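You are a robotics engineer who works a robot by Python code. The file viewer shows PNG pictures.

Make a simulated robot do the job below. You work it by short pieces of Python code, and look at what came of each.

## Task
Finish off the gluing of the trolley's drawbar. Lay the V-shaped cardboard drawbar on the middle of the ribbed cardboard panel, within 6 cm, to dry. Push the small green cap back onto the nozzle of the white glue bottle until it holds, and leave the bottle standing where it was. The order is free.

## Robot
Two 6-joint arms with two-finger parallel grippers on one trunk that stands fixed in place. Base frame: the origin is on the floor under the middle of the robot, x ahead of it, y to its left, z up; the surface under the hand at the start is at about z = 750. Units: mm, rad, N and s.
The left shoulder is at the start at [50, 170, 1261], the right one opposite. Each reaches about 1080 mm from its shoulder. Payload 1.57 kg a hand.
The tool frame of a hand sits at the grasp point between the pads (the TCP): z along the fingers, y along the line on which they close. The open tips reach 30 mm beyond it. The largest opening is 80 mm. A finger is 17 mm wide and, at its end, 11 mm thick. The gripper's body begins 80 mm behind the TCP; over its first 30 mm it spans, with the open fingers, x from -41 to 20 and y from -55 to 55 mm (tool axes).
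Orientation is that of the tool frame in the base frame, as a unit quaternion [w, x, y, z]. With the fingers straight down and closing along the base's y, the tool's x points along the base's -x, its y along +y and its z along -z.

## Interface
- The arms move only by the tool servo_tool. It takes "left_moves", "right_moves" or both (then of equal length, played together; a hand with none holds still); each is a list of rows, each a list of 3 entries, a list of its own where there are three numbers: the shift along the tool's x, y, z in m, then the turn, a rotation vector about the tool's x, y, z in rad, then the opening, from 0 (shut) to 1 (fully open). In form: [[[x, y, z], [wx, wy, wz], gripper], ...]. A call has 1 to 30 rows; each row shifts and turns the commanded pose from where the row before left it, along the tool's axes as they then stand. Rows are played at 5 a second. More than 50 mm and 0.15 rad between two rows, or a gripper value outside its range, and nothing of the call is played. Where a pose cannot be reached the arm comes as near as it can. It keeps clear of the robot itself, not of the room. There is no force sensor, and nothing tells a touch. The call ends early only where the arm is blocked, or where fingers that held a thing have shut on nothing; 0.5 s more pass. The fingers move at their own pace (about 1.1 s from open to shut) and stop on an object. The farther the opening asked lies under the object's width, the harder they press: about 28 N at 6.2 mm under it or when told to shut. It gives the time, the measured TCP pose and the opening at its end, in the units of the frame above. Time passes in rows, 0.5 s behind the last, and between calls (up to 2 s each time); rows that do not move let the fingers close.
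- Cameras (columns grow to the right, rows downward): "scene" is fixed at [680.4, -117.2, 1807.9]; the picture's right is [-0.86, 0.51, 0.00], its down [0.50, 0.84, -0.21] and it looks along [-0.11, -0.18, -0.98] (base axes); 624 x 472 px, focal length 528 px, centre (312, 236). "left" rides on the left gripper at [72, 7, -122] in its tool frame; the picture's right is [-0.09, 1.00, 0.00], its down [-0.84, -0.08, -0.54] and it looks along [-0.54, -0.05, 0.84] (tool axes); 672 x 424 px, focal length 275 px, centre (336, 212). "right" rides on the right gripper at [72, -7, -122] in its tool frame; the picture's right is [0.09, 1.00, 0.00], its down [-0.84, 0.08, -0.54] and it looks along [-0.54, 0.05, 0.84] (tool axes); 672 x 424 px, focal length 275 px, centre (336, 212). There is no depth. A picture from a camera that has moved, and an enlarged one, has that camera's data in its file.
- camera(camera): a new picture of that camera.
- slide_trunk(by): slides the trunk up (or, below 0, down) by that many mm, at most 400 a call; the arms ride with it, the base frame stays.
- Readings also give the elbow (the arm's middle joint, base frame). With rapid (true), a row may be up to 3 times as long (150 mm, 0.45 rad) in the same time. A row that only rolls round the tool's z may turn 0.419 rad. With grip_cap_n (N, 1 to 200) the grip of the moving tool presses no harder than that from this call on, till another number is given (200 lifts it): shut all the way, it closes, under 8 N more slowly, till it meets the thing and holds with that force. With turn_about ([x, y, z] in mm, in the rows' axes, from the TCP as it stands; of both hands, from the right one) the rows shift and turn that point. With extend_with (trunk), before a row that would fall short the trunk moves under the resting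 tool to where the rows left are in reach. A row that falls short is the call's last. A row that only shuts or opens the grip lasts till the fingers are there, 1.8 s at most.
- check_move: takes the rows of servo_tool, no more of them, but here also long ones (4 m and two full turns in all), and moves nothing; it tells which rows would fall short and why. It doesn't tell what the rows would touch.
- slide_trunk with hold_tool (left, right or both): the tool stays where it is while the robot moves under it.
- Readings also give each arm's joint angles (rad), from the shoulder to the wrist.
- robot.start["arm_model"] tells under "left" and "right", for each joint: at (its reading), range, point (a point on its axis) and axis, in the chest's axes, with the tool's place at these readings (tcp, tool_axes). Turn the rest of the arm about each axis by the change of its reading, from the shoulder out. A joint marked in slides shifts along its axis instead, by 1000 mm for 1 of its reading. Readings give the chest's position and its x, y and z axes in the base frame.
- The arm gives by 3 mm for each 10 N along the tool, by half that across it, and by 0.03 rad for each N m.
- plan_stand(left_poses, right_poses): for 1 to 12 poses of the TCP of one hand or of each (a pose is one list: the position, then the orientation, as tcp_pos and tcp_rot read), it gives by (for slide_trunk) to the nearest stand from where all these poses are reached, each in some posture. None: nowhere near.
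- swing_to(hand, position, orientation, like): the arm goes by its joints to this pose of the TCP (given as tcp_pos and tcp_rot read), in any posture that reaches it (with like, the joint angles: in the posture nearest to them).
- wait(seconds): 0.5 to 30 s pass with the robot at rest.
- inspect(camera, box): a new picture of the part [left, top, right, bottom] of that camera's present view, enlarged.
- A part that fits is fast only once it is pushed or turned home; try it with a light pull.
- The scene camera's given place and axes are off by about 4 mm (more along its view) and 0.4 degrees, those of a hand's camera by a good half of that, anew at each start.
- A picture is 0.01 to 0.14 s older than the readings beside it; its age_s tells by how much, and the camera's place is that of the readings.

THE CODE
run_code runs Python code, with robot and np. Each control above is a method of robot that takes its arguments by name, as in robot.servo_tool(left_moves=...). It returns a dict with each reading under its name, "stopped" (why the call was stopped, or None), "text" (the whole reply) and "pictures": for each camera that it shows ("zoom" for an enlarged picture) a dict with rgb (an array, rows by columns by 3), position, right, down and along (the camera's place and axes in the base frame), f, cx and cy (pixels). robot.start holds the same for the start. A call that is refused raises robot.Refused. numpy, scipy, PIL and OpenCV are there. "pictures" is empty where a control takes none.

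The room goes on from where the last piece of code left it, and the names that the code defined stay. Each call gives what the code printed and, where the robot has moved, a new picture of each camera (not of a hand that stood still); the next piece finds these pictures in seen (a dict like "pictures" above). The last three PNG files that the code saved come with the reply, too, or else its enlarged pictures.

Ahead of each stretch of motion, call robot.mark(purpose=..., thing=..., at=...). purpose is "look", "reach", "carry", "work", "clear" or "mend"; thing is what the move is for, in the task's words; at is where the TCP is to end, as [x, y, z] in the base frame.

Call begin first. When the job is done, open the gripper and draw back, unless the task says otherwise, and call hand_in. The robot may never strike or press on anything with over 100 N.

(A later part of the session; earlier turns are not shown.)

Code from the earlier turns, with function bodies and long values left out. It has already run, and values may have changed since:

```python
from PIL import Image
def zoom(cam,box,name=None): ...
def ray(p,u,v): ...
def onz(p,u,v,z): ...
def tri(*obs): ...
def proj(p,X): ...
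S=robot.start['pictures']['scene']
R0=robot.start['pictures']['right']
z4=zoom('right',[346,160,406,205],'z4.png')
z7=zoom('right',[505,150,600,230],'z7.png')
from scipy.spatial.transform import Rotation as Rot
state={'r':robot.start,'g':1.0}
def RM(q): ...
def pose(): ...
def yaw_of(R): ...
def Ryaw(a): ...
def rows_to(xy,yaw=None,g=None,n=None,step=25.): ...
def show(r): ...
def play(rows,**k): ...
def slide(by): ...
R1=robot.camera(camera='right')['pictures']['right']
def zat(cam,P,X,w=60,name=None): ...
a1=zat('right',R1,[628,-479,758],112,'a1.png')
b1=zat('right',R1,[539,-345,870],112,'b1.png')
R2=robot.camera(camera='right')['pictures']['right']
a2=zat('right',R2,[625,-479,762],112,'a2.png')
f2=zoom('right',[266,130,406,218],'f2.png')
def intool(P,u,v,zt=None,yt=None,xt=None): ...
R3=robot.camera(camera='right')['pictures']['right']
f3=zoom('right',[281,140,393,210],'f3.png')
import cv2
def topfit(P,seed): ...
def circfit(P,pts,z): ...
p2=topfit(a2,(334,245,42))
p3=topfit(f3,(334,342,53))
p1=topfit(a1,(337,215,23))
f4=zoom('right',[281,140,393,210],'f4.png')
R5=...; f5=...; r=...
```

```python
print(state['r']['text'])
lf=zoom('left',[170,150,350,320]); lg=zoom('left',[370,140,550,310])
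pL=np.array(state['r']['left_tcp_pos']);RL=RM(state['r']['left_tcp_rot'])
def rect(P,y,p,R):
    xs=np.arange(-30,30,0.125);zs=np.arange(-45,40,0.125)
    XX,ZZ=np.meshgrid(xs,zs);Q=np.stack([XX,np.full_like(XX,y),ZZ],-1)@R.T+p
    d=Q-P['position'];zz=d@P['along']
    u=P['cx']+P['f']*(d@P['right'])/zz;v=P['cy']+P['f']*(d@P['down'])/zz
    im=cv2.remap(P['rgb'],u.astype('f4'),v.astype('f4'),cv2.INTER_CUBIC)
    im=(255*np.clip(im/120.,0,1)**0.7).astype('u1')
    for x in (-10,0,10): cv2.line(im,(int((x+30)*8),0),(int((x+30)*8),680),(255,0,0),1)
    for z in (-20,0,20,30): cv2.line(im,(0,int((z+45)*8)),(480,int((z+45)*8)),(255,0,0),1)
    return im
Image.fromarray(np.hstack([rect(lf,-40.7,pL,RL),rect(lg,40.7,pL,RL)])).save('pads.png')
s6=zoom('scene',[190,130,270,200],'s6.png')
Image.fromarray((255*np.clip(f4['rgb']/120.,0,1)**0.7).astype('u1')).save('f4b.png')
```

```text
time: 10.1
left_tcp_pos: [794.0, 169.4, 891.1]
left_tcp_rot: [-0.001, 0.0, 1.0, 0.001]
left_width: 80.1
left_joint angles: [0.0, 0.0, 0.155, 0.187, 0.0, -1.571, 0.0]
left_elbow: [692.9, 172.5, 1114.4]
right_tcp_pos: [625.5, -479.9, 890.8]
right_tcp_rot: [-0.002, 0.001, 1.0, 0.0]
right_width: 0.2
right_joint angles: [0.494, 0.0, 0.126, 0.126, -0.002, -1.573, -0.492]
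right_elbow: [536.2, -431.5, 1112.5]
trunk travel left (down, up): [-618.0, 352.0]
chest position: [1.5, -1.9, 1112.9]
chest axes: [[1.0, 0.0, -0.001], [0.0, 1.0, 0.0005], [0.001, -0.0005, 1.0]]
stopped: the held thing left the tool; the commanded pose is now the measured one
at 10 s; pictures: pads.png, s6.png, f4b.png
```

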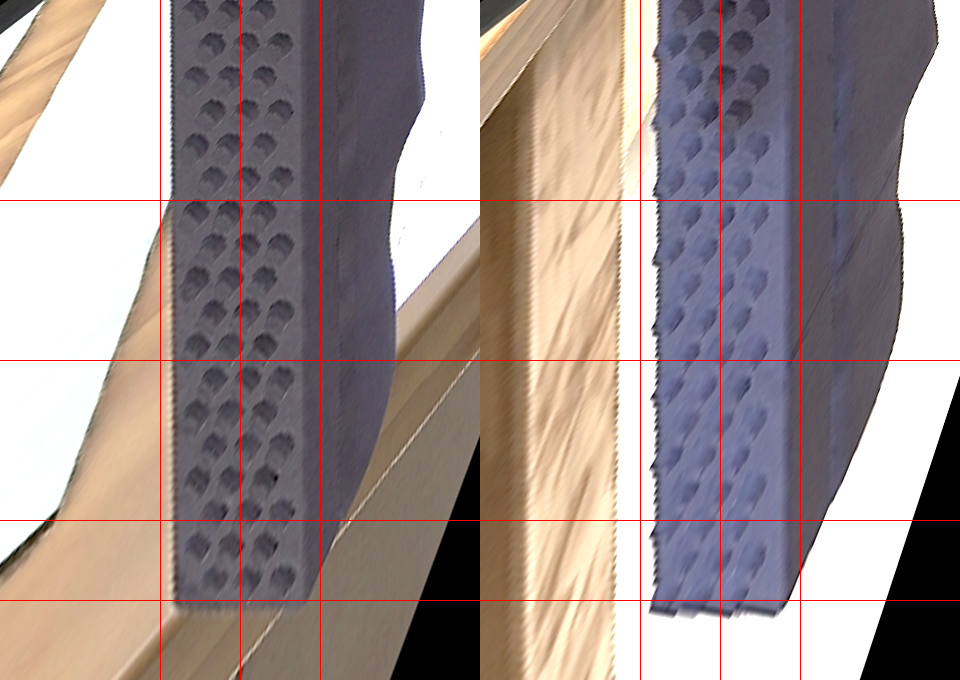

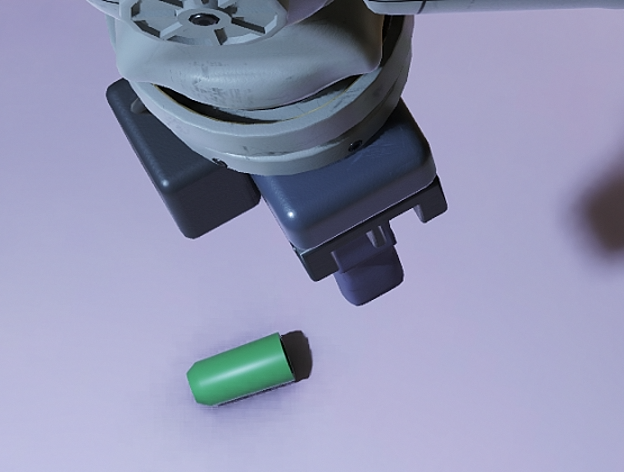

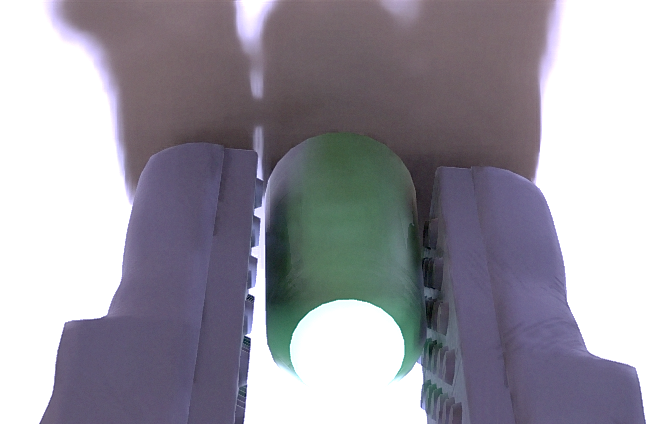

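```python
print('mouth',tri((f5,153,101),(s6,287,357)),'top',tri((f5,117,263),(s6,193,387)))
for z in (754,756.5,759):
    m=onz(f5,153,101,z); l=onz(f5,106,92,z); rr=onz(f5,201,111,z); l2=onz(f5,78,238,z); r2=onz(f5,159,256,z); t=onz(f5,117,266,z)
    ax=(l+rr)/2-(l2+r2)/2
    print(z,m,t,np.linalg.norm(l-rr),np.linalg.norm(l2-r2),np.linalg.norm(m-t),np.degrees(np.arctan2(-ax[1],-ax[0])))
ax=onz(s6,287,357,756)-onz(s6,193,387,756);print(np.degrees(np.arctan2(-ax[1],-ax[0])),np.linalg.norm(ax))
# fingertip depth from opening changes (camera frame slopes)
def slope(P,u,v,R):
    o,d=ray(P,u,v);d=R.T@d;return d[:2]/d[2]
Rr=pose()[1]
print(slope(z4,626,113,RM(robot.start['right_tcp_rot'])),79.9)
for P,a,b,w in [(f2,(184,160),(514,189),39.1),(f3,(170,144),(524,175),33.2),(f4,(257,151),(439,167),16.2)]:
    print(slope(P,*a,Rr),slope(P,*b,Rr),(slope(P,*b,Rr)-slope(P,*a,Rr))[1],w)
print('tri corner',tri((R1,214,181),(R0,267,246),(R2,145,263),(R3,106,315),(R5,169,239)))
print('drop',tri((R1,257,160),(R2,210,235),(R3,183,284),(R5,227,212)))
print(R5['position'])
```

```text
mouth (array([ 659.2, -507.3,  741.6]), [0.3, 0.3]) top (array([ 689.1, -512.4,  745. ]), [0.3, 0.3])
754 [ 654.475 -506.551  754.   ] [ 685.222 -511.754  754.   ] 15.723950884002065 14.15906182400532 31.18439843036841 -10.730742479300186
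756.5 [ 653.481 -506.358  756.5  ] [ 683.93 -511.51  756.5 ] 15.57105365642526 14.021381331745376 30.88116624026371 -10.730742479299991
759 [ 652.488 -506.165  759.   ] [ 682.637 -511.267  759.   ] 15.41815642884833 13.883700839485561 30.577934050158916 -10.730742479300076
-12.104251349503155 30.247673387748836
[-0.429  0.323] 79.9
[-0.433 -0.083] [-0.433  0.187] 0.270241437449495 39.1
[-0.431 -0.064] [-0.432  0.168] 0.23181513414451224 33.2
[-0.43  -0.007] [-0.43   0.112] 0.11911951423795279 16.2
tri corner (array([ 771.5, -665.1,  753.8]), [1.2, 1.8, 1.3, 0.7, 1.4])
drop (array([ 730.9, -594.1,  749.9]), [0.5, 1.2, 0.8, 0.2])
[ 551.9 -486.2 1013. ]
at 10 s; pictures: none, as the robot has not moved
```

```python
from scipy.spatial.transform import Slerp
def Rtilt(yaw,tilt):  # tilt>0: fingers point forward (along yaw); tilt<0: back
    return Rot.from_euler('ZY',[yaw,-tilt],degrees=True).as_matrix()@np.diag([-1.,1,-1])
def path_rows(xy,R1,g=None,n=None,step=25.,astep=0.09,verbose=False):
    p,R=pose(); W0=p-220*R[:,2]
    W1=np.array([xy[0]-220*R1[0,2],xy[1]-220*R1[1,2],W0[2]])
    ang=Rot.from_matrix(R.T@R1).magnitude()
    p1=W1+220*R1[:,2]
    if n is None: n=int(max(2,np.ceil(np.linalg.norm(p1-p)/step),np.ceil(ang/astep)))
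    t=np.linspace(0,1,n+1); s=3*t**2-2*t**3
    sl=Slerp([0,1],Rot.from_matrix([R,R1])); Rs=sl(np.clip(s,0,1)).as_matrix()
    sh=np.array([50,-170.]); pol=lambda W:(np.linalg.norm(W[:2]-sh),np.arctan2(W[1]-sh[1],W[0]-sh[0]))
    (r0,a0),(r1,a1)=pol(W0),pol(W1)
    Ws=[np.array([sh[0]+(r0+(r1-r0)*k)*np.cos(a0+(a1-a0)*k),sh[1]+(r0+(r1-r0)*k)*np.sin(a0+(a1-a0)*k),W0[2]]) for k in s]
    Ps=[W+220*Ri[:,2] for W,Ri in zip(Ws,Rs)]
    g0=state['g']; g1=g0 if g is None else g
    rows=[]
    for i in range(n):
        v=Rs[i].T@(Ps[i+1]-Ps[i])/1000; w=Rot.from_matrix(Rs[i].T@Rs[i+1]).as_rotvec()
        rows.append([v.tolist(),w.tolist(),float(g0+(g1-g0)*s[i+1])])
    if verbose: print(np.array(Ps).round(0),'wrist r',r0,r1)
    return rows
Rg=Rtilt(-11,-22)
rows=path_rows([680.5,-511.6],Rg,g=0.4,n=7,verbose=True)
c=robot.check_move(right_moves=rows)['text'];print(c)
if 'every row' in c:
    robot.mark(purpose='mend',thing='small green cap',at=[680,-512,783])
    r=play(rows)
    print(r['right_joint angles'])
    R6=robot.camera(camera='right')['pictures']['right']
    a6=zat('right',R6,[668,-509,757],112,'a6.png')
    if r['stopped'] is None:
        r=slide(815-r['right_tcp_pos'][2])
        R7=robot.camera(camera='right')['pictures']['right']
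        a7=zat('right',R7,[668,-509,757],112,'a7.png')
```

```text
[[ 626. -480.  891.]
 [ 628. -482.  891.]
 [ 636. -488.  891.]
 [ 646. -495.  893.]
 [ 657. -502.  897.]
 [ 669. -507.  901.]
 [ 677. -510.  905.]
 [ 681. -512.  907.]] wrist r 654.410005080858 796.0968902687939
every row is in reach
t 12.4 stopped None pos [679.1, -511.6, 908.3] rot [-0.19, 0.095, 0.977, 0.018] w 32.9 chest [1.1, -0.5, 1111.7] L [792.7, 170.2, 891.4]
[0.466, 0.0, 0.197, 0.197, -0.108, -1.939, -0.293]
t 14.1 stopped None pos [679.8, -512.2, 815.1] rot [-0.19, 0.094, 0.977, 0.019] w 32.9 chest [1.0, 0.0, 1020.3] L [793.8, 168.8, 798.2]
at 14 s; pictures: scene, right, left, a6.png, a7.png
```

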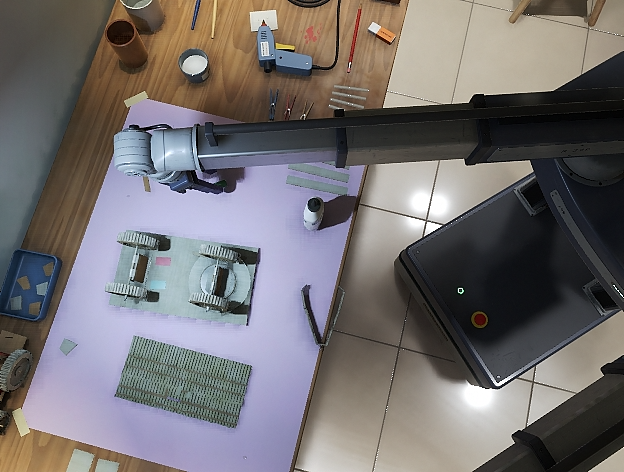

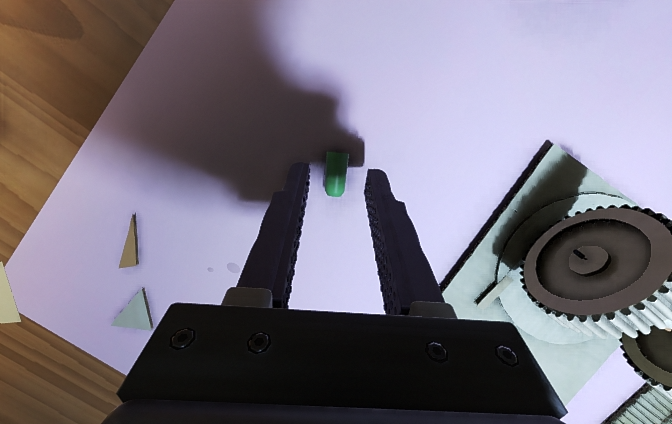

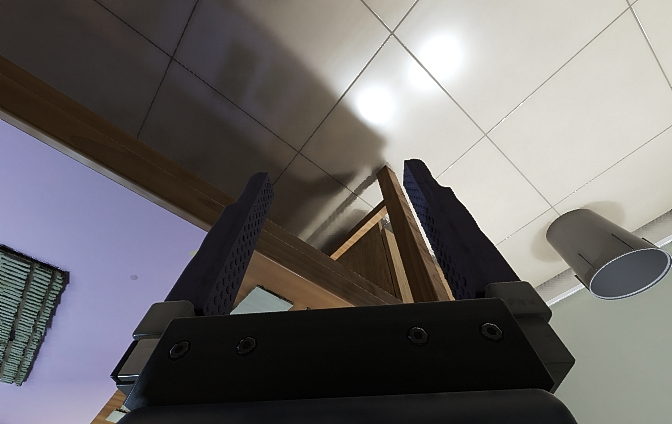

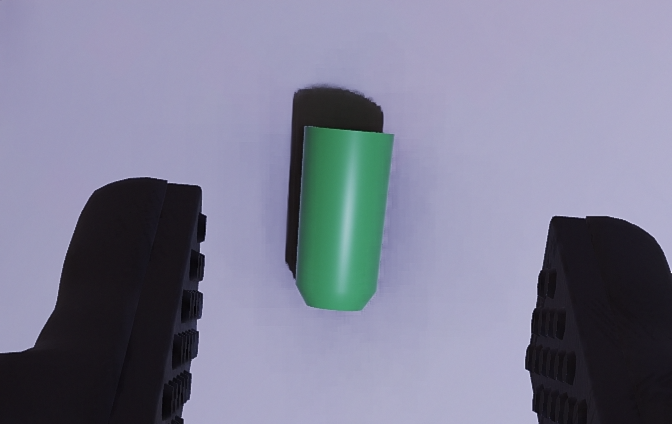

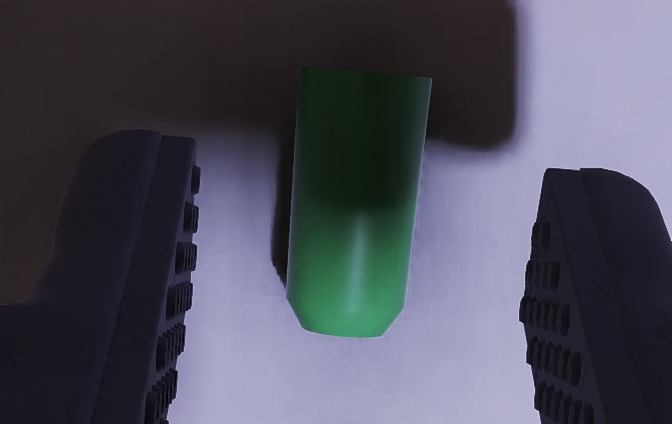

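```python
print(tri((a6,349.3,130),(a7,366,72.5),(f5,153.5,101.5)))
for z in (754,756.5,759):
    print(z,np.linalg.norm(onz(a6,304.5,126,z)-onz(a6,394,134,z)),np.linalg.norm(onz(a7,300,66.5,z)-onz(a7,432,78,z)))
p,R=pose()
print('cam in tool',R.T@(R7['position']-p))
m=onz(a7,366,72.3,756.5);s=onz(a7,345.5,302,756.5);print(m,s,np.degrees(np.arctan2(*(s-m)[1::-1])))
# finger front-edge midpoint from the same picture, 151.5 along tool z from the camera
def fromcam(P,u,v,dz):
    o,d=ray(P,u,v); return o+d*dz/(d@pose()[1][:,2])
ft=(fromcam(a7,195,138,151.5)+fromcam(a7,547,169,151.5))/2
u=-np.array([np.cos(np.radians(-11)),np.sin(np.radians(-11)),0]); 
print('front corner',ft,'mouth ahead',(m-ft)@u,'lateral',((m+s)/2-ft)@R[:,1],'low corner z',(ft-16.2*R[:,0])[2])
print('drop',tri((R1,257,160),(R2,210,235),(R3,183,284),(R5,227,212),(R7,234,267)),tri((R3,183,284),(R7,234,267)))
```

```text
(array([ 652.5, -505.3,  759.7]), [0.9, 1.2, 0.7])
754 15.547651141565389 15.655387521980332
756.5 15.414355092683643 15.458810581724421
759 15.28105904380197 15.262233641468532
cam in tool [  74.074   -5.307 -118.91 ]
[ 651.811 -504.223  756.5  ] [ 678.271 -509.464  756.5  ] -11.20434110506339
front corner [ 660.203 -505.872  788.217] mouth ahead 8.55315733832889 lateral -0.07471293407343967 low corner z 782.143591864719
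drop (array([ 729.5, -593.2,  751.4]), [1.3, 1.0, 0.6, 0.5, 1.2]) (array([ 727.6, -591.7,  753.8]), [0.3, 0.3])
at 14 s; pictures: none, as the robot has not moved
```

```python
r=slide(-31)
f8=zoom('right',[281,140,393,210])
def bright(P,name,k=150.): Image.fromarray((255*np.clip(P['rgb']/k,0,1)**0.75).astype('u1')).save(name)
bright(f8,'f8.png')
```

```text
t 14.9 stopped None pos [679.3, -511.9, 782.1] rot [-0.19, 0.094, 0.977, 0.019] w 32.9 chest [1.0, -0.9, 988.2] L [793.4, 169.9, 767.7]
at 15 s; pictures: scene, right, left, f8.png
```

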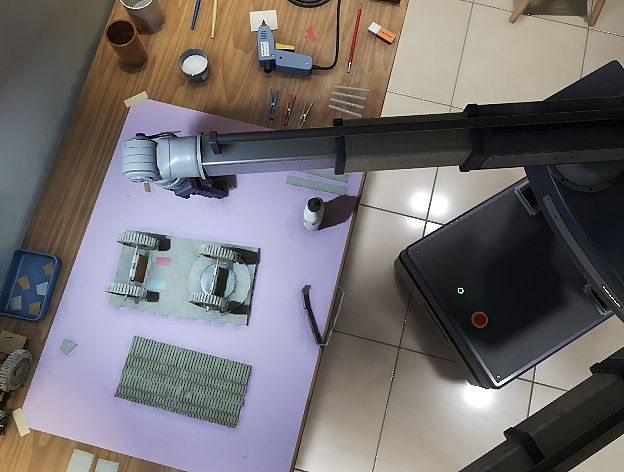

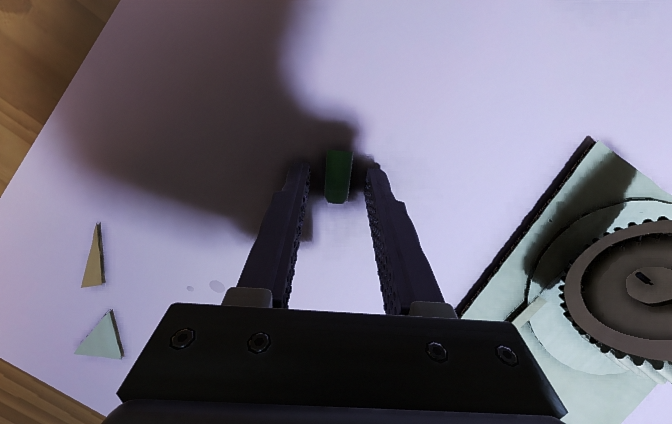

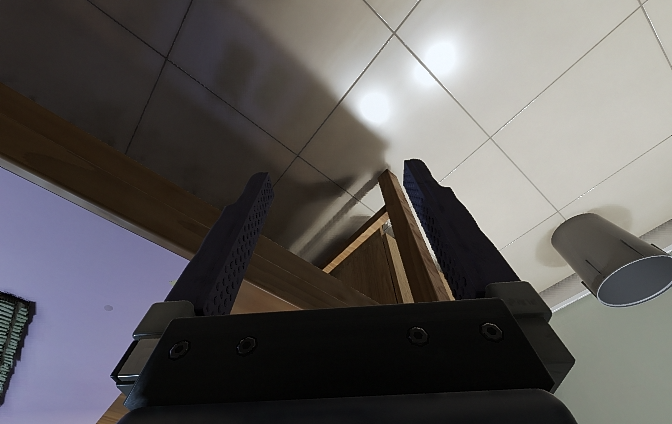

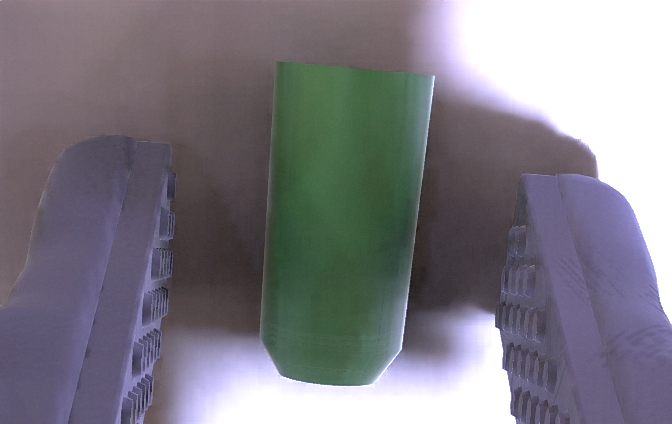

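```python
for z in (754,756.5,759): print(z,np.linalg.norm(onz(f8,276,61.5,z)-onz(f8,435.5,75.5,z)))
p,R=pose()
ft=(fromcam(f8,171,144,151.5)+fromcam(f8,523,175,151.5))/2
lz=(ft-16.2*R[:,0])[2];print('low corner',lz)
if lz<753:
    r=play([[[0,0,0],[0,0,0],0.0]]*3,grip_cap_n=7)
    f9=zoom('right',[281,140,393,210]); bright(f9,'f9.png')
    print(r['text'])
```

```text
754 15.975530533155764
756.5 15.738082100736628
759 15.500633668317528
low corner 751.2169413913415
t 17.1 stopped None pos [680.0, -511.0, 783.7] rot [-0.191, 0.094, 0.977, 0.019] w 15.2 chest [0.5, -1.6, 987.6] L [793.0, 169.9, 768.1]
time: 17.1
left_tcp_pos: [793.0, 169.9, 768.1]
left_tcp_rot: [-0.001, 0.0, 1.0, 0.001]
left_width: 80.1
left_joint angles: [0.0, 0.0, 0.155, 0.187, 0.0, -1.571, 0.0]
left_elbow: [694.8, 169.3, 989.9]
right_tcp_pos: [680.0, -511.0, 783.7]
right_tcp_rot: [-0.191, 0.094, 0.977, 0.019]
right_width: 15.2
right_joint angles: [0.466, 0.0, 0.197, 0.197, -0.108, -1.941, -0.293]
right_elbow: [670.2, -481.3, 988.9]
right joints allow a turn about the tool's z of: [3.316, -2.618]
trunk travel left (down, up): [-494.0, 476.0]
chest position: [0.5, -1.6, 987.6]
chest axes: [[1.0, 0.0, -0.0009], [0.0, 1.0, 0.0005], [0.0009, -0.0005, 1.0]]
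at 17 s; pictures: scene, right, f9.png
```

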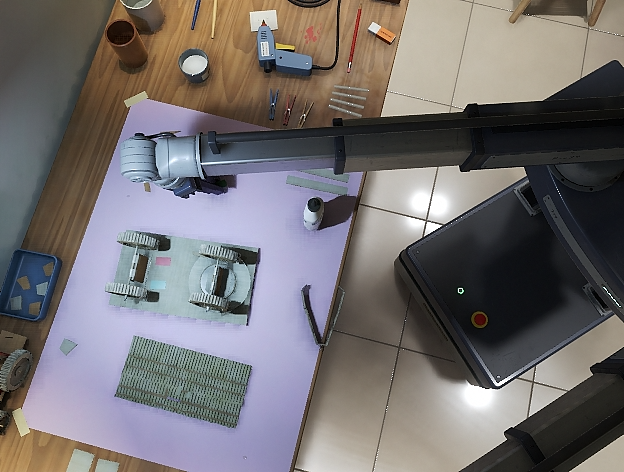

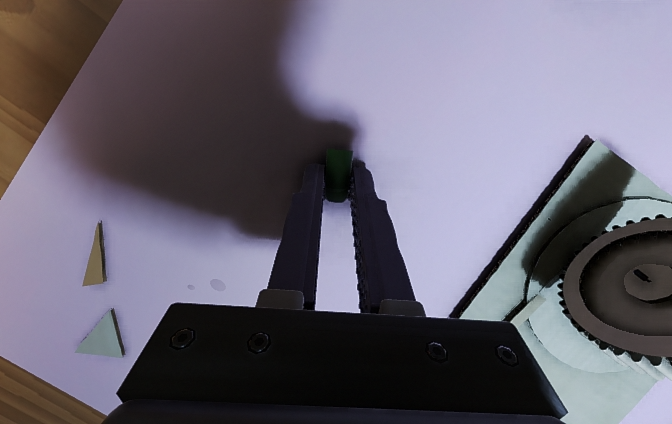

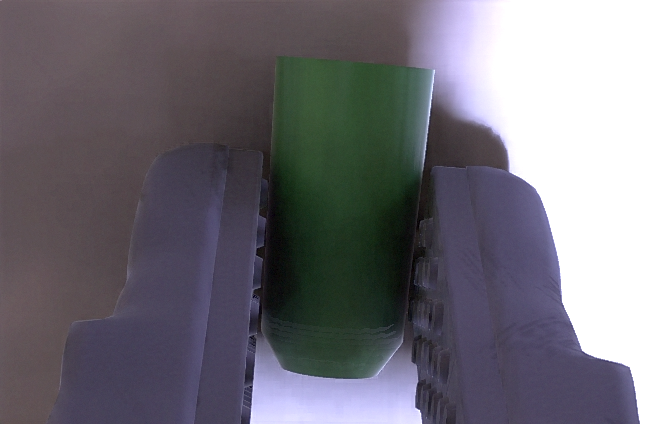

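```python
Rgr=pose()[1].copy()
robot.mark(purpose='carry',thing='small green cap',at=[520,-361,935])
r=slide(30)
f10=zoom('right',[281,140,393,210]); bright(f10,'f10.png')
sb=zoom('scene',[288,190,340,236],'sb.png')
```

```text
t 18.0 stopped None pos [679.0, -511.0, 814.8] rot [-0.191, 0.094, 0.977, 0.019] w 15.2 chest [0.6, -0.4, 1018.8] L [792.6, 169.9, 798.9]
at 18 s; pictures: scene, right, left, f10.png, sb.png
```

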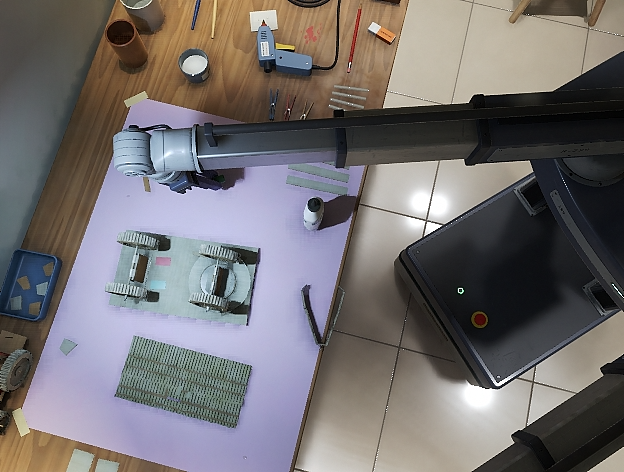

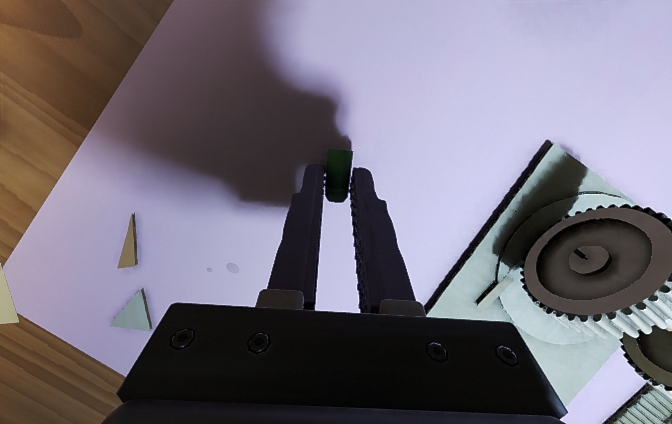

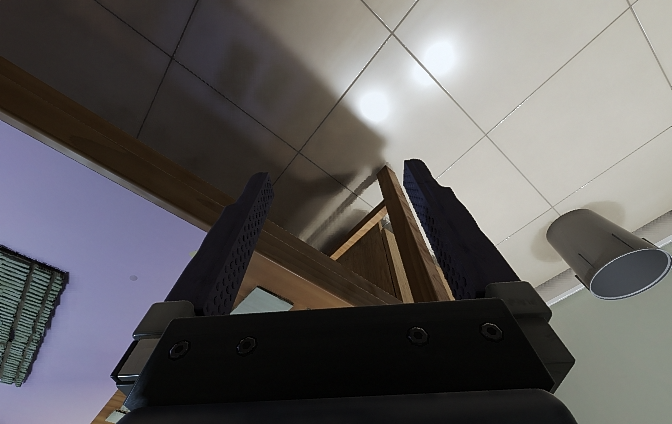

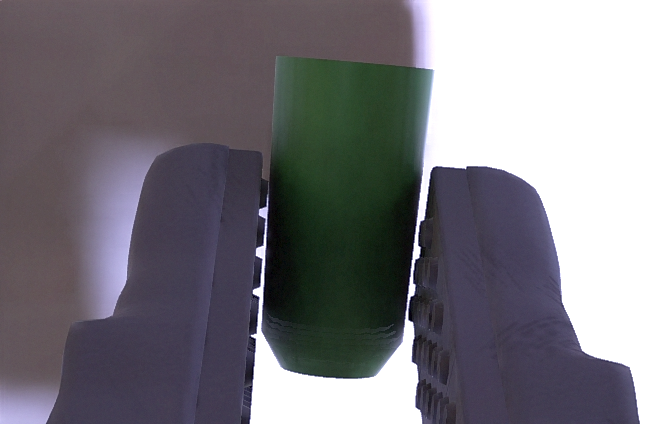

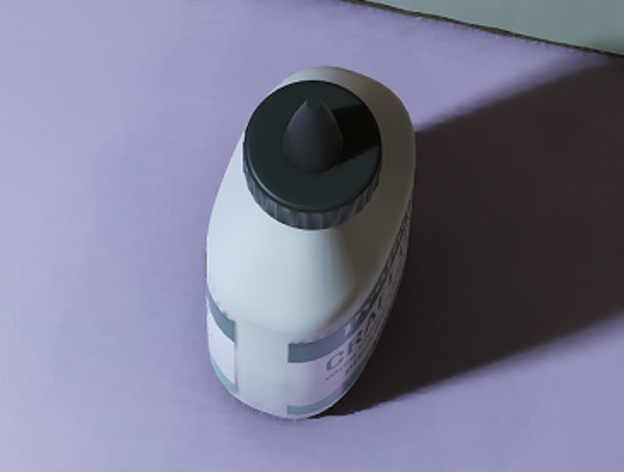

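```python
def boxpts(x,y,z,s=6):
    return np.array(np.meshgrid(*[np.linspace(a,b,max(2,int((b-a)/s)+1)) for a,b in (x,y,z)])).reshape(3,-1).T
hand=np.vstack([boxpts((-9,9),(-25,25),(-80,30)),boxpts((-45,25),(-60,60),(-170,-80),10),boxpts((20,100),(-35,35),(-160,-100),10),boxpts((-16,20),(-8,8),(15,42),4)])
def gen(xy,yaw0,tilt0,yaw1,tilt1,n,fw=1.0,ft=1.0,fy=1.0,g=None,dw=0.):
    p,R=pose(); W0=p-220*R[:,2]; R1=Rtilt(yaw1,tilt1)
    W1=np.array([xy[0]-220*R1[0,2],xy[1]-220*R1[1,2],W0[2]])
    sm=lambda t:(lambda c:3*c*c-2*c**3)(np.clip(t,0,1))
    t=np.linspace(0,1,n+1)
    Rs=[Rtilt(yaw0+(yaw1-yaw0)*sm(k/fy),tilt0+(tilt1-tilt0)*sm(k/ft)) for k in t]
    Ws=[W0+(W1-W0)*sm((k-dw)/(fw-dw)) for k in t]
    Ps=[W+220*Ri[:,2] for W,Ri in zip(Ws,Rs)]
    return Ps,Rs,Ws
def torows(Ps,Rs,g=None):
    g0=state['g']; g1=g0 if g is None else g; n=len(Ps)-1
    return [[(Rs[i].T@(Ps[i+1]-Ps[i])/1000).tolist(),Rot.from_matrix(Rs[i].T@Rs[i+1]).as_rotvec().tolist(),float(g0+(g1-g0)*(i+1)/n)] for i in range(n)]
def cyl(Q,c,rad,top):
    dr=np.maximum(np.linalg.norm(Q[:,:2]-c,axis=1)-rad,0);dz=np.maximum(Q[:,2]-top,0);return np.hypot(dr,dz).min()
wheels=[onz(S,*uv,810)[:2] for uv in [(140,240),(218,252),(128,290),(208,300)]];print(wheels,onz(S,290,60,770),onz(S,195,66,780))
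def report(Ps,Rs,Ws):
    for P,Ri,W in zip(Ps,Rs,Ws):
        Q=hand@Ri.T+P
        print(P.round(0),'rad',np.linalg.norm(W[:2]-[50,-170]).round(0),'minz',Q[:,2].min().round(0),'bottle',round(min(cyl(Q,[535.5,-345],30,845),cyl(Q,[535.5,-345],13,890))),'wheel',round(min(cyl(Q,w,45,840) for w in wheels)))
Ps,Rs,Ws=gen([517.5,-363],-11,-22,45,68,24,fw=1.0,ft=0.85,fy=1.0)
report(Ps,Rs,Ws)
rows=torows(Ps,Rs);print(max(np.linalg.norm(r[1]) for r in rows))
print(robot.check_move(right_moves=rows)['text'])
```

```text
[array([ 859.058, -466.176]), array([ 740.959, -368.475]), array([ 922.254, -391.361]), array([ 801.192, -297.351])] [ 406.577 -670.395  770.   ] [ 591.137 -756.867  780.   ]
[ 679. -511.  815.] rad 795.0 minz 770.0 bottle 152 wheel 62
[ 680. -512.  814.] rad 793.0 minz 769.0 bottle 151 wheel 62
[ 680. -514.  811.] rad 788.0 minz 766.0 bottle 149 wheel 63
[ 681. -517.  808.] rad 780.0 minz 763.0 bottle 146 wheel 63
[ 683. -520.  804.] rad 769.0 minz 760.0 bottle 143 wheel 63
[ 685. -522.  801.] rad 755.0 minz 757.0 bottle 140 wheel 63
[ 687. -523.  799.] rad 740.0 minz 756.0 bottle 136 wheel 63
[ 690. -523.  799.] rad 723.0 minz 756.0 bottle 132 wheel 64
[ 693. -520.  801.] rad 704.0 minz 757.0 bottle 129 wheel 66
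[ 695. -514.  806.] rad 685.0 minz 760.0 bottle 126 wheel 70
[ 695. -505.  814.] rad 664.0 minz 768.0 bottle 122 wheel 68
[ 692. -494.  825.] rad 643.0 minz 778.0 bottle 111 wheel 57
[ 687. -480.  838.] rad 623.0 minz 792.0 bottle 101 wheel 44
[ 678. -465.  853.] rad 602.0 minz 808.0 bottle 91 wheel 34
[ 666. -449.  869.] rad 582.0 minz 825.0 bottle 77 wheel 27
[ 651. -434.  884.] rad 563.0 minz 843.0 bottle 65 wheel 37
[ 633. -419.  900.] rad 545.0 minz 860.0 bottle 59 wheel 52
[ 614. -405.  913.] rad 528.0 minz 873.0 bottle 61 wheel 69
[ 594. -393.  924.] rad 513.0 minz 877.0 bottle 46 wheel 89
[ 574. -383.  932.] rad 500.0 minz 879.0 bottle 34 wheel 109
[ 556. -375.  936.] rad 488.0 minz 881.0 bottle 25 wheel 127
[ 540. -370.  936.] rad 479.0 minz 881.0 bottle 15 wheel 142
[ 528. -366.  936.] rad 473.0 minz 881.0 bottle 12 wheel 154
[ 520. -364.  936.] rad 469.0 minz 881.0 bottle 12 wheel 160
[ 518. -363.  936.] rad 467.0 minz 881.0 bottle 12 wheel 163
0.13001301692934708
every row is in reach
at 18 s; pictures: scene
```

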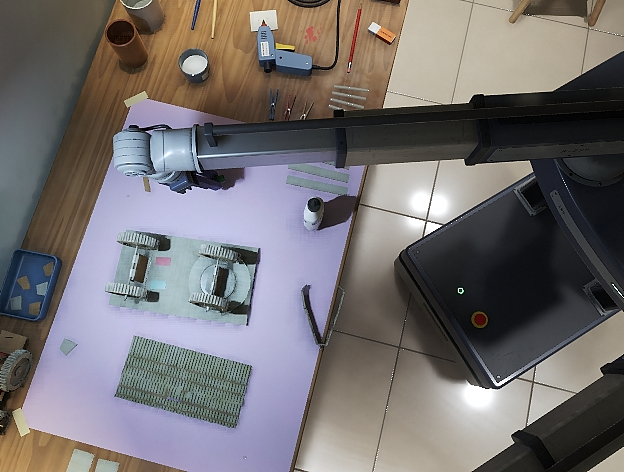

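```python
Ps,Rs,Ws=gen([517.5,-363],-11,-22,45,68,24,fw=1.0,ft=0.95,fy=1.0)
report(Ps,Rs,Ws)
rows=torows(Ps,Rs)
clear=min(min(cyl(hand@Ri.T+P,[535.5,-345],30,845),cyl(hand@Ri.T+P,[535.5,-345],13,890)) for P,Ri in zip(Ps,Rs))
if clear>9 and 'every row' in robot.check_move(right_moves=rows)['text']:
    r=play(rows); print(r['right_joint angles'])
    R11=robot.camera(camera='right')['pictures']['right']
    f11=zoom('right',[215,50,465,208]); bright(f11,'f11.png',200)
    b11=zat('right',R11,[535.5,-345,870],112); bright(b11,'b11.png',200)
    s11=zoom('scene',[278,175,350,236],'s11.png')
```

```text
[ 679. -511.  815.] rad 795.0 minz 770.0 bottle 152 wheel 62
[ 679. -512.  814.] rad 793.0 minz 769.0 bottle 151 wheel 63
[ 678. -514.  812.] rad 788.0 minz 767.0 bottle 149 wheel 63
[ 677. -516.  809.] rad 780.0 minz 764.0 bottle 146 wheel 62
[ 676. -519.  806.] rad 769.0 minz 761.0 bottle 142 wheel 62
[ 675. -521.  803.] rad 755.0 minz 758.0 bottle 140 wheel 62
[ 675. -523.  800.] rad 740.0 minz 756.0 bottle 136 wheel 62
[ 674. -523.  799.] rad 723.0 minz 756.0 bottle 132 wheel 63
[ 673. -521.  799.] rad 704.0 minz 756.0 bottle 130 wheel 65
[ 672. -517.  801.] rad 685.0 minz 757.0 bottle 123 wheel 69
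[ 670. -510.  806.] rad 664.0 minz 760.0 bottle 113 wheel 76
[ 666. -500.  813.] rad 643.0 minz 766.0 bottle 103 wheel 75
[ 661. -488.  822.] rad 623.0 minz 775.0 bottle 93 wheel 67
[ 653. -475.  833.] rad 602.0 minz 787.0 bottle 84 wheel 58
[ 643. -460.  846.] rad 582.0 minz 800.0 bottle 76 wheel 50
[ 631. -444.  859.] rad 563.0 minz 815.0 bottle 66 wheel 48
[ 616. -428.  874.] rad 545.0 minz 831.0 bottle 60 wheel 54
[ 600. -414.  888.] rad 528.0 minz 847.0 bottle 49 wheel 69
[ 584. -400.  901.] rad 513.0 minz 862.0 bottle 35 wheel 89
[ 567. -389.  913.] rad 500.0 minz 873.0 bottle 18 wheel 108
[ 552. -379.  923.] rad 488.0 minz 876.0 bottle 13 wheel 126
[ 538. -372.  931.] rad 479.0 minz 879.0 bottle 8 wheel 141
[ 528. -367.  935.] rad 473.0 minz 881.0 bottle 11 wheel 153
[ 520. -364.  936.] rad 469.0 minz 881.0 bottle 12 wheel 160
[ 518. -363.  936.] rad 467.0 minz 881.0 bottle 12 wheel 163
at 18 s; pictures: none, as the robot has not moved
```

```python
Ps,Rs,Ws=gen([517.5,-363],-11,-22,45,68,24,fw=1.0,ft=0.88,fy=1.0)
rows=torows(Ps,Rs)
clear=min(min(cyl(hand@Ri.T+P,[535.5,-345],30,845),cyl(hand@Ri.T+P,[535.5,-345],13,890)) for P,Ri in zip(Ps,Rs));print(clear)
if clear>9 and 'every row' in robot.check_move(right_moves=rows)['text']:
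    r=play(rows); print(r['right_joint angles'])
    R11=robot.camera(camera='right')['pictures']['right']
    f11=zoom('right',[215,50,465,208]); bright(f11,'f11.png',200)
    b11=zat('right',R11,[535.5,-345,870],112); bright(b11,'b11.png',200)
    s11=zoom('scene',[278,175,350,236],'s11.png')
```

```text
11.902270308596258
t 23.2 stopped None pos [516.8, -363.5, 935.1] rot [0.516, -0.317, 0.767, 0.212] w 15.2 chest [1.0, -0.4, 1017.8] L [792.7, 169.7, 798.7]
[0.808, 0.0, 0.033, 0.033, 1.185, -1.588, -1.581]
at 23 s; pictures: scene, right, f11.png, b11.png, s11.png
```

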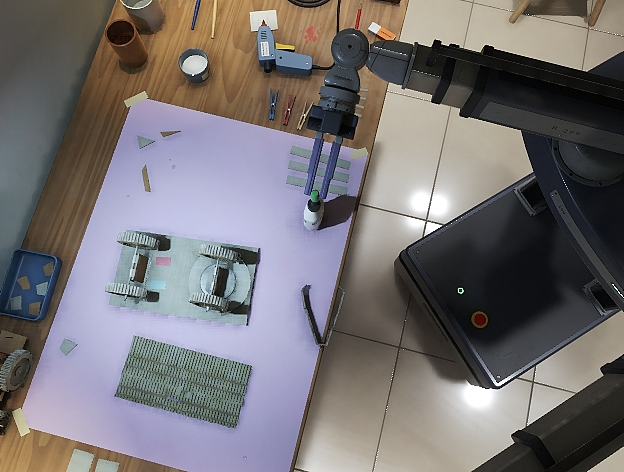

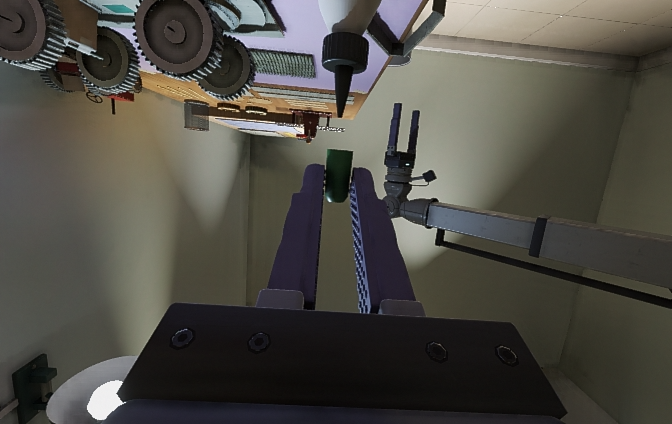

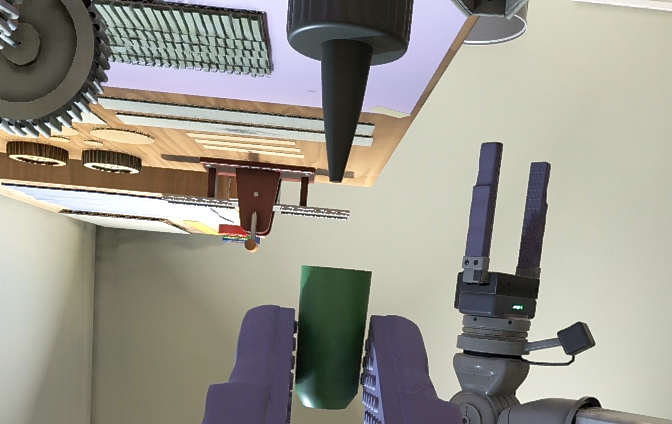

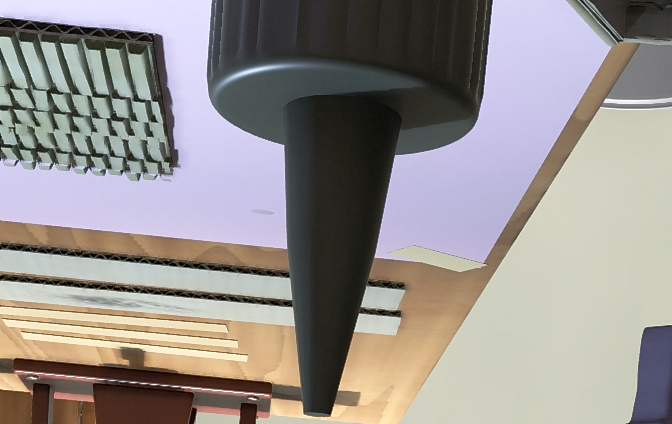

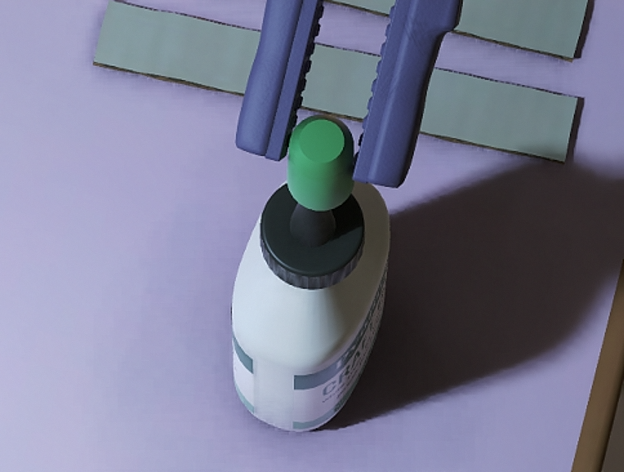

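```python
f12=zoom('right',[281,140,393,210]); bright(f12,'f12.png',200)
s12=zoom('scene',[296,183,334,212]); bright(s12,'s12.png',220)
bright(sb,'sb2.png',160)
h=np.array([1,1,0])/2**.5; l=np.array([-1,1,0])/2**.5
nt,e=tri((b11,317,413),(sb,313,103));print('nozzle tip',nt,e)
nb,e=tri((b11,343,108),(sb,313,146));print('nozzle base',nb,e)
print('hand only',tri((b11,317,413),(b1,400,153),(z7,188,160)))
ct,e=tri((f10,328,373),(s11,321,141));print('cap top',ct,e)
cm,e=tri((f10,355,63),(s11,320,178));print('cap mouth',cm,e)
for n,q in (('top',ct),('mouth',cm),('base',nb)): print(n,(q-nt)@h,(q-nt)@l,(q-nt)[2])
```

```text
nozzle tip [ 539.9 -343.   887.4] [1.5, 1.5]
nozzle base [ 539.8 -343.   859.4] [1.4, 1.4]
hand only (array([ 535.2, -346.8,  887.5]), [1.0, 0.9, 1.0])
cap top [ 598.1 -434.4  882.6] [102.7, 102.7]
cap mouth [ 566.8 -458.2  566.4] [85.1, 85.1]
top -23.47594513539333 -105.78317446550751 -4.7999999999999545
mouth -62.43752877877215 -100.47987360660836 -321.0
base -0.07071067811867082 0.07071067811867082 -28.0
at 23 s; pictures: f12.png, s12.png, sb2.png
```

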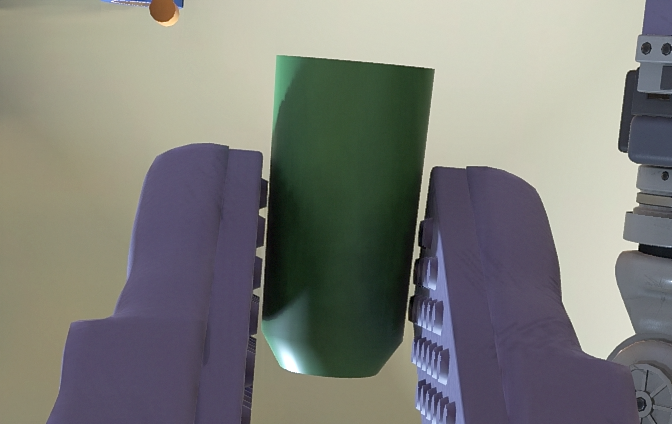

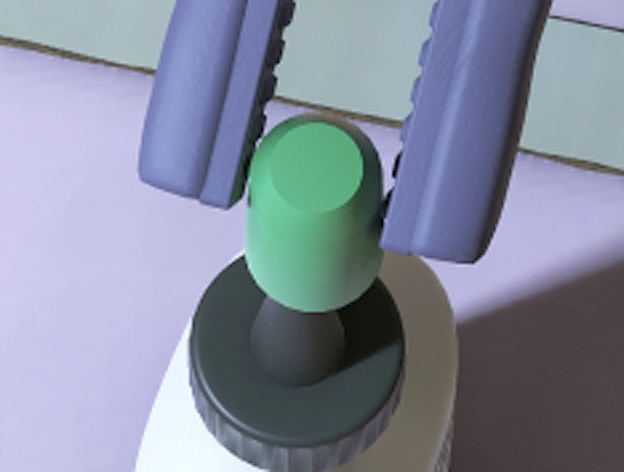

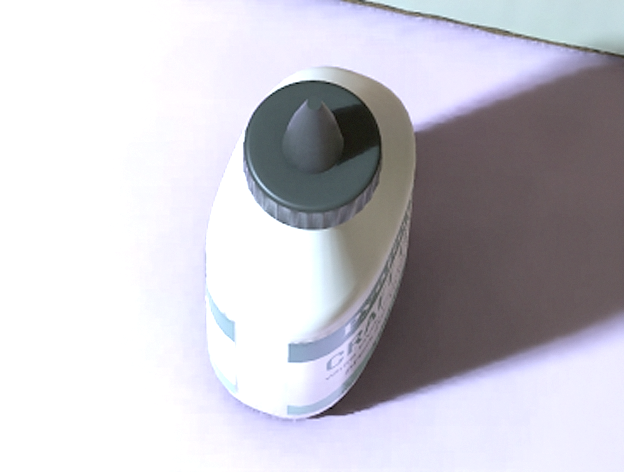

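```python
ct,e=tri((f12,328,372.5),(s12,317,167));print('cap top',ct,e)
cm,e=tri((f12,355,62),(s12,314.5,244));print('cap mouth',cm,e)
nb2,e=tri((b11,343,108),(s12,297.5,340));print(nb2,e)
for n,q in (('top',ct),('mouth',cm),('base',nb2)): print(n,(q-nt)@h,(q-nt)@l,(q-nt)[2])
# lateral by the hand camera only, at the same depth
def onh(P,u,v,X):
    o,d=ray(P,u,v);return o+d*((X-o)@h)/(d@h)
X=np.array([535.2,-346.8,887.5])
for n,a in (('tip',(b11,317,413)),('base',(b11,343,108)),('mouth',(f12,355,62)),('top',(f12,328,372.5))):
    q=onh(*a,X);print(n,((q-X)@l).round(2),q[2].round(1))
print('nozzle base dia',np.linalg.norm(onh(b11,284,106,X)-onh(b11,402,116,X)),'mouth dia',np.linalg.norm(onh(f12,276,55,X)-onh(f12,434.5,69,X)))
```

```text
cap top [ 539.7 -340.   938.2] [1.3, 1.3]
cap mouth [ 539.3 -340.7  906.1] [1.4, 1.4]
[ 539.6 -343.3  859.5] [1.5, 1.5]
top 1.9798989873223811 2.2627416997969036 50.80000000000007
mouth 1.2020815280171226 2.0506096654410118 18.700000000000045
base -0.42426406871190436 -4.019093218160546e-14 -27.899999999999977
tip 0.66 888.2
base 0.64 861.2
mouth 2.49 906.3
top 2.52 936.9
nozzle base dia 10.946091923430693 mouth dia 15.5193345771415
at 23 s; pictures: none, as the robot has not moved
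```

```python
def shift(d,g=None,n=1,**k):
    p,R=pose(); v=R.T@np.array(d,float)/1000/n
    return play([[v.tolist(),[0,0,0],state['g'] if g is None else g]]*n,**k)
robot.mark(purpose='work',thing='small green cap',at=[517,-366,887])
r=shift(-1.5*h-1.9*l)
r=slide(-35)
f13=zoom('right',[281,116,401,210]); bright(f13,'f13.png',200)
s13=zoom('scene',[296,186,334,215]); bright(s13,'s13.png',220)
```

```text
t 23.8 stopped None pos [515.6, -364.9, 935.2] rot [0.516, -0.317, 0.767, 0.212] w 15.2 chest [1.0, -0.4, 1017.8] L [792.7, 169.7, 798.7]
t 24.9 stopped None pos [516.2, -366.3, 900.1] rot [0.517, -0.316, 0.767, 0.212] w 15.2 chest [0.2, -0.7, 982.8] L [792.6, 167.9, 760.8]
at 25 s; pictures: scene, right, left, f13.png, s13.png
```

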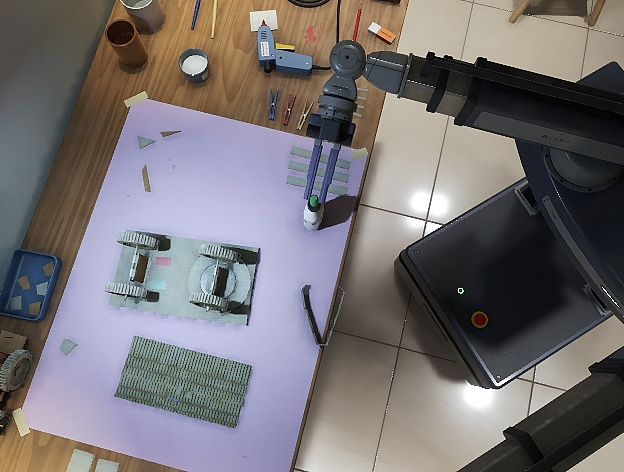

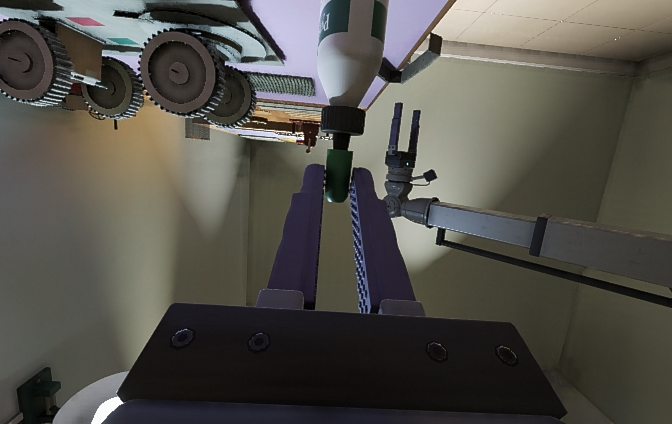

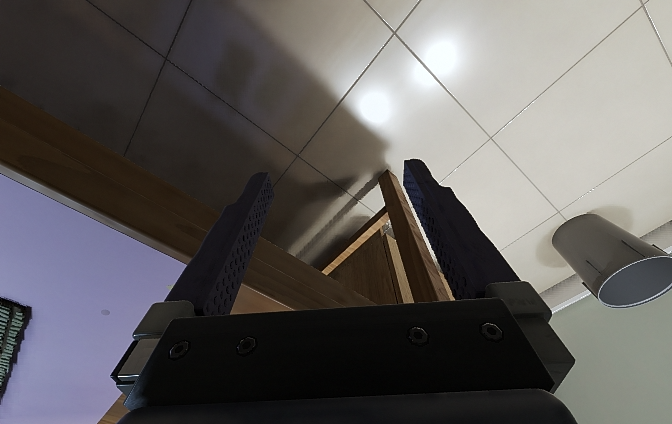

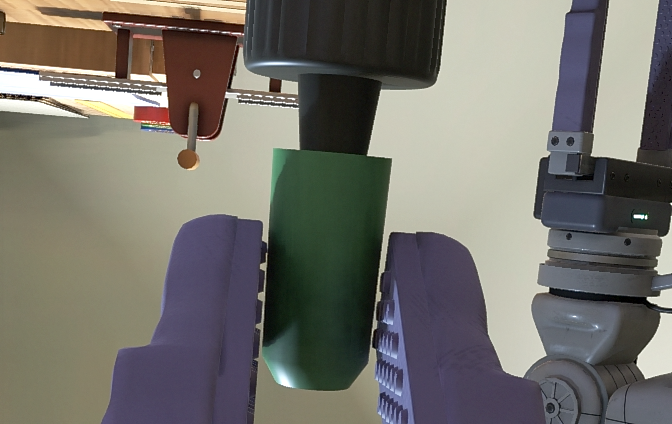

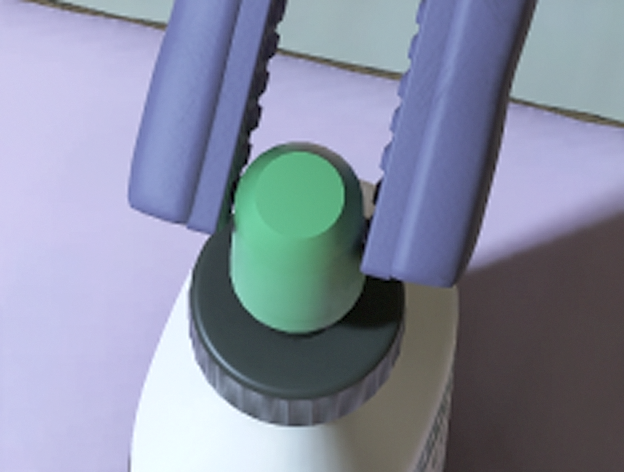

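```python
for n,a in (('base',(f13,340,78)),('mouth',(f13,332.5,153.5))):
    q=onh(*a,X);print(n,((q-X)@l).round(2),q[2].round(1))
ct,e=tri((f13,312,386),(s13,299.5,195));print((ct-nt)@h,(ct-nt)@l,ct)
r=play([[[0,0,0],[0,0,0],0.0]],grip_cap_n=12)
f14=zoom('right',[281,116,401,210]); bright(f14,'f14.png',200)
s14=zoom('scene',[296,186,334,215]); bright(s14,'s14.png',220)
```

```text
base 0.38 862.2
mouth 0.27 871.8
0.7778174593052183 0.07071067811867082 [ 540.4 -342.4  903.8]
t 25.4 stopped None pos [517.0, -365.0, 899.9] rot [0.517, -0.317, 0.766, 0.212] w 15.1 chest [0.2, -0.7, 982.9] L [792.7, 168.0, 760.8]
at 25 s; pictures: scene, f14.png, s14.png
```

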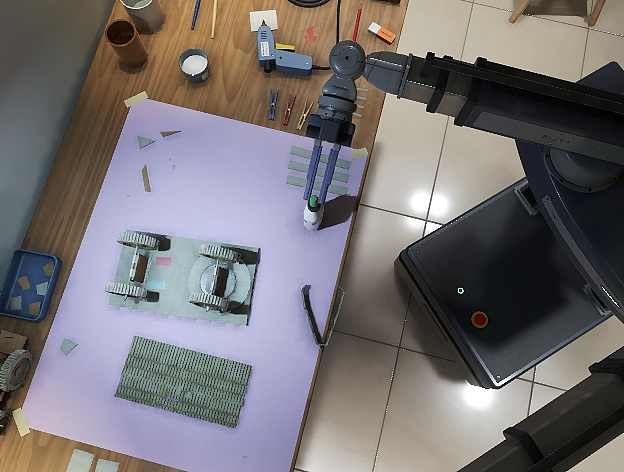

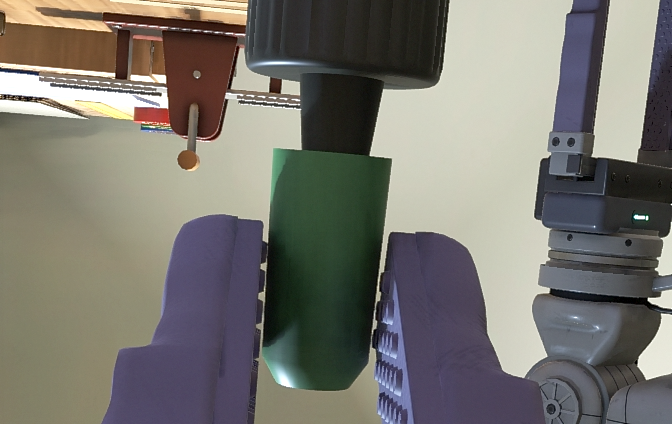

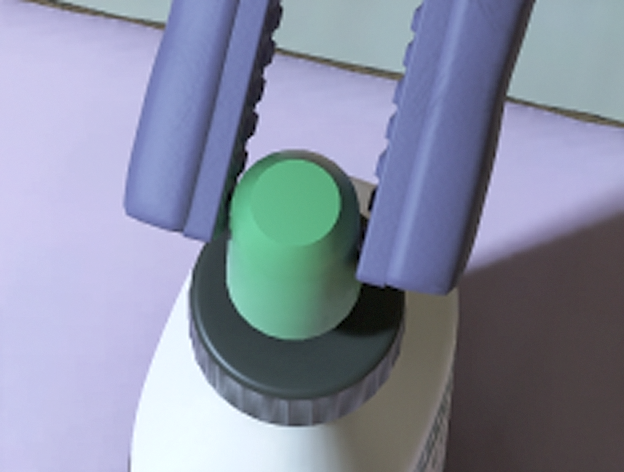

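```python
r=shift(-1.2*h+0.2*l)
s15=zoom('scene',[296,186,334,215]); bright(s15,'s15.png',220)
r=slide(-13)
f16=zoom('right',[281,116,401,210]); bright(f16,'f16.png',200)
s16=zoom('scene',[296,186,334,215]); bright(s16,'s16.png',220)
print(r['right_joint angles'])
```

```text
t 26.0 stopped None pos [516.4, -366.9, 900.4] rot [0.517, -0.317, 0.766, 0.212] w 15.1 chest [0.2, -0.7, 982.9] L [792.7, 167.9, 760.8]
t 26.7 stopped None pos [516.0, -366.5, 890.0] rot [0.52, -0.315, 0.764, 0.213] w 15.2 chest [-0.1, 0.3, 970.1] L [793.1, 168.3, 750.3]
[0.817, 0.0, 0.033, 0.033, 1.196, -1.595, -1.583]
at 27 s; pictures: scene, right, left, s15.png, f16.png, s16.png
```

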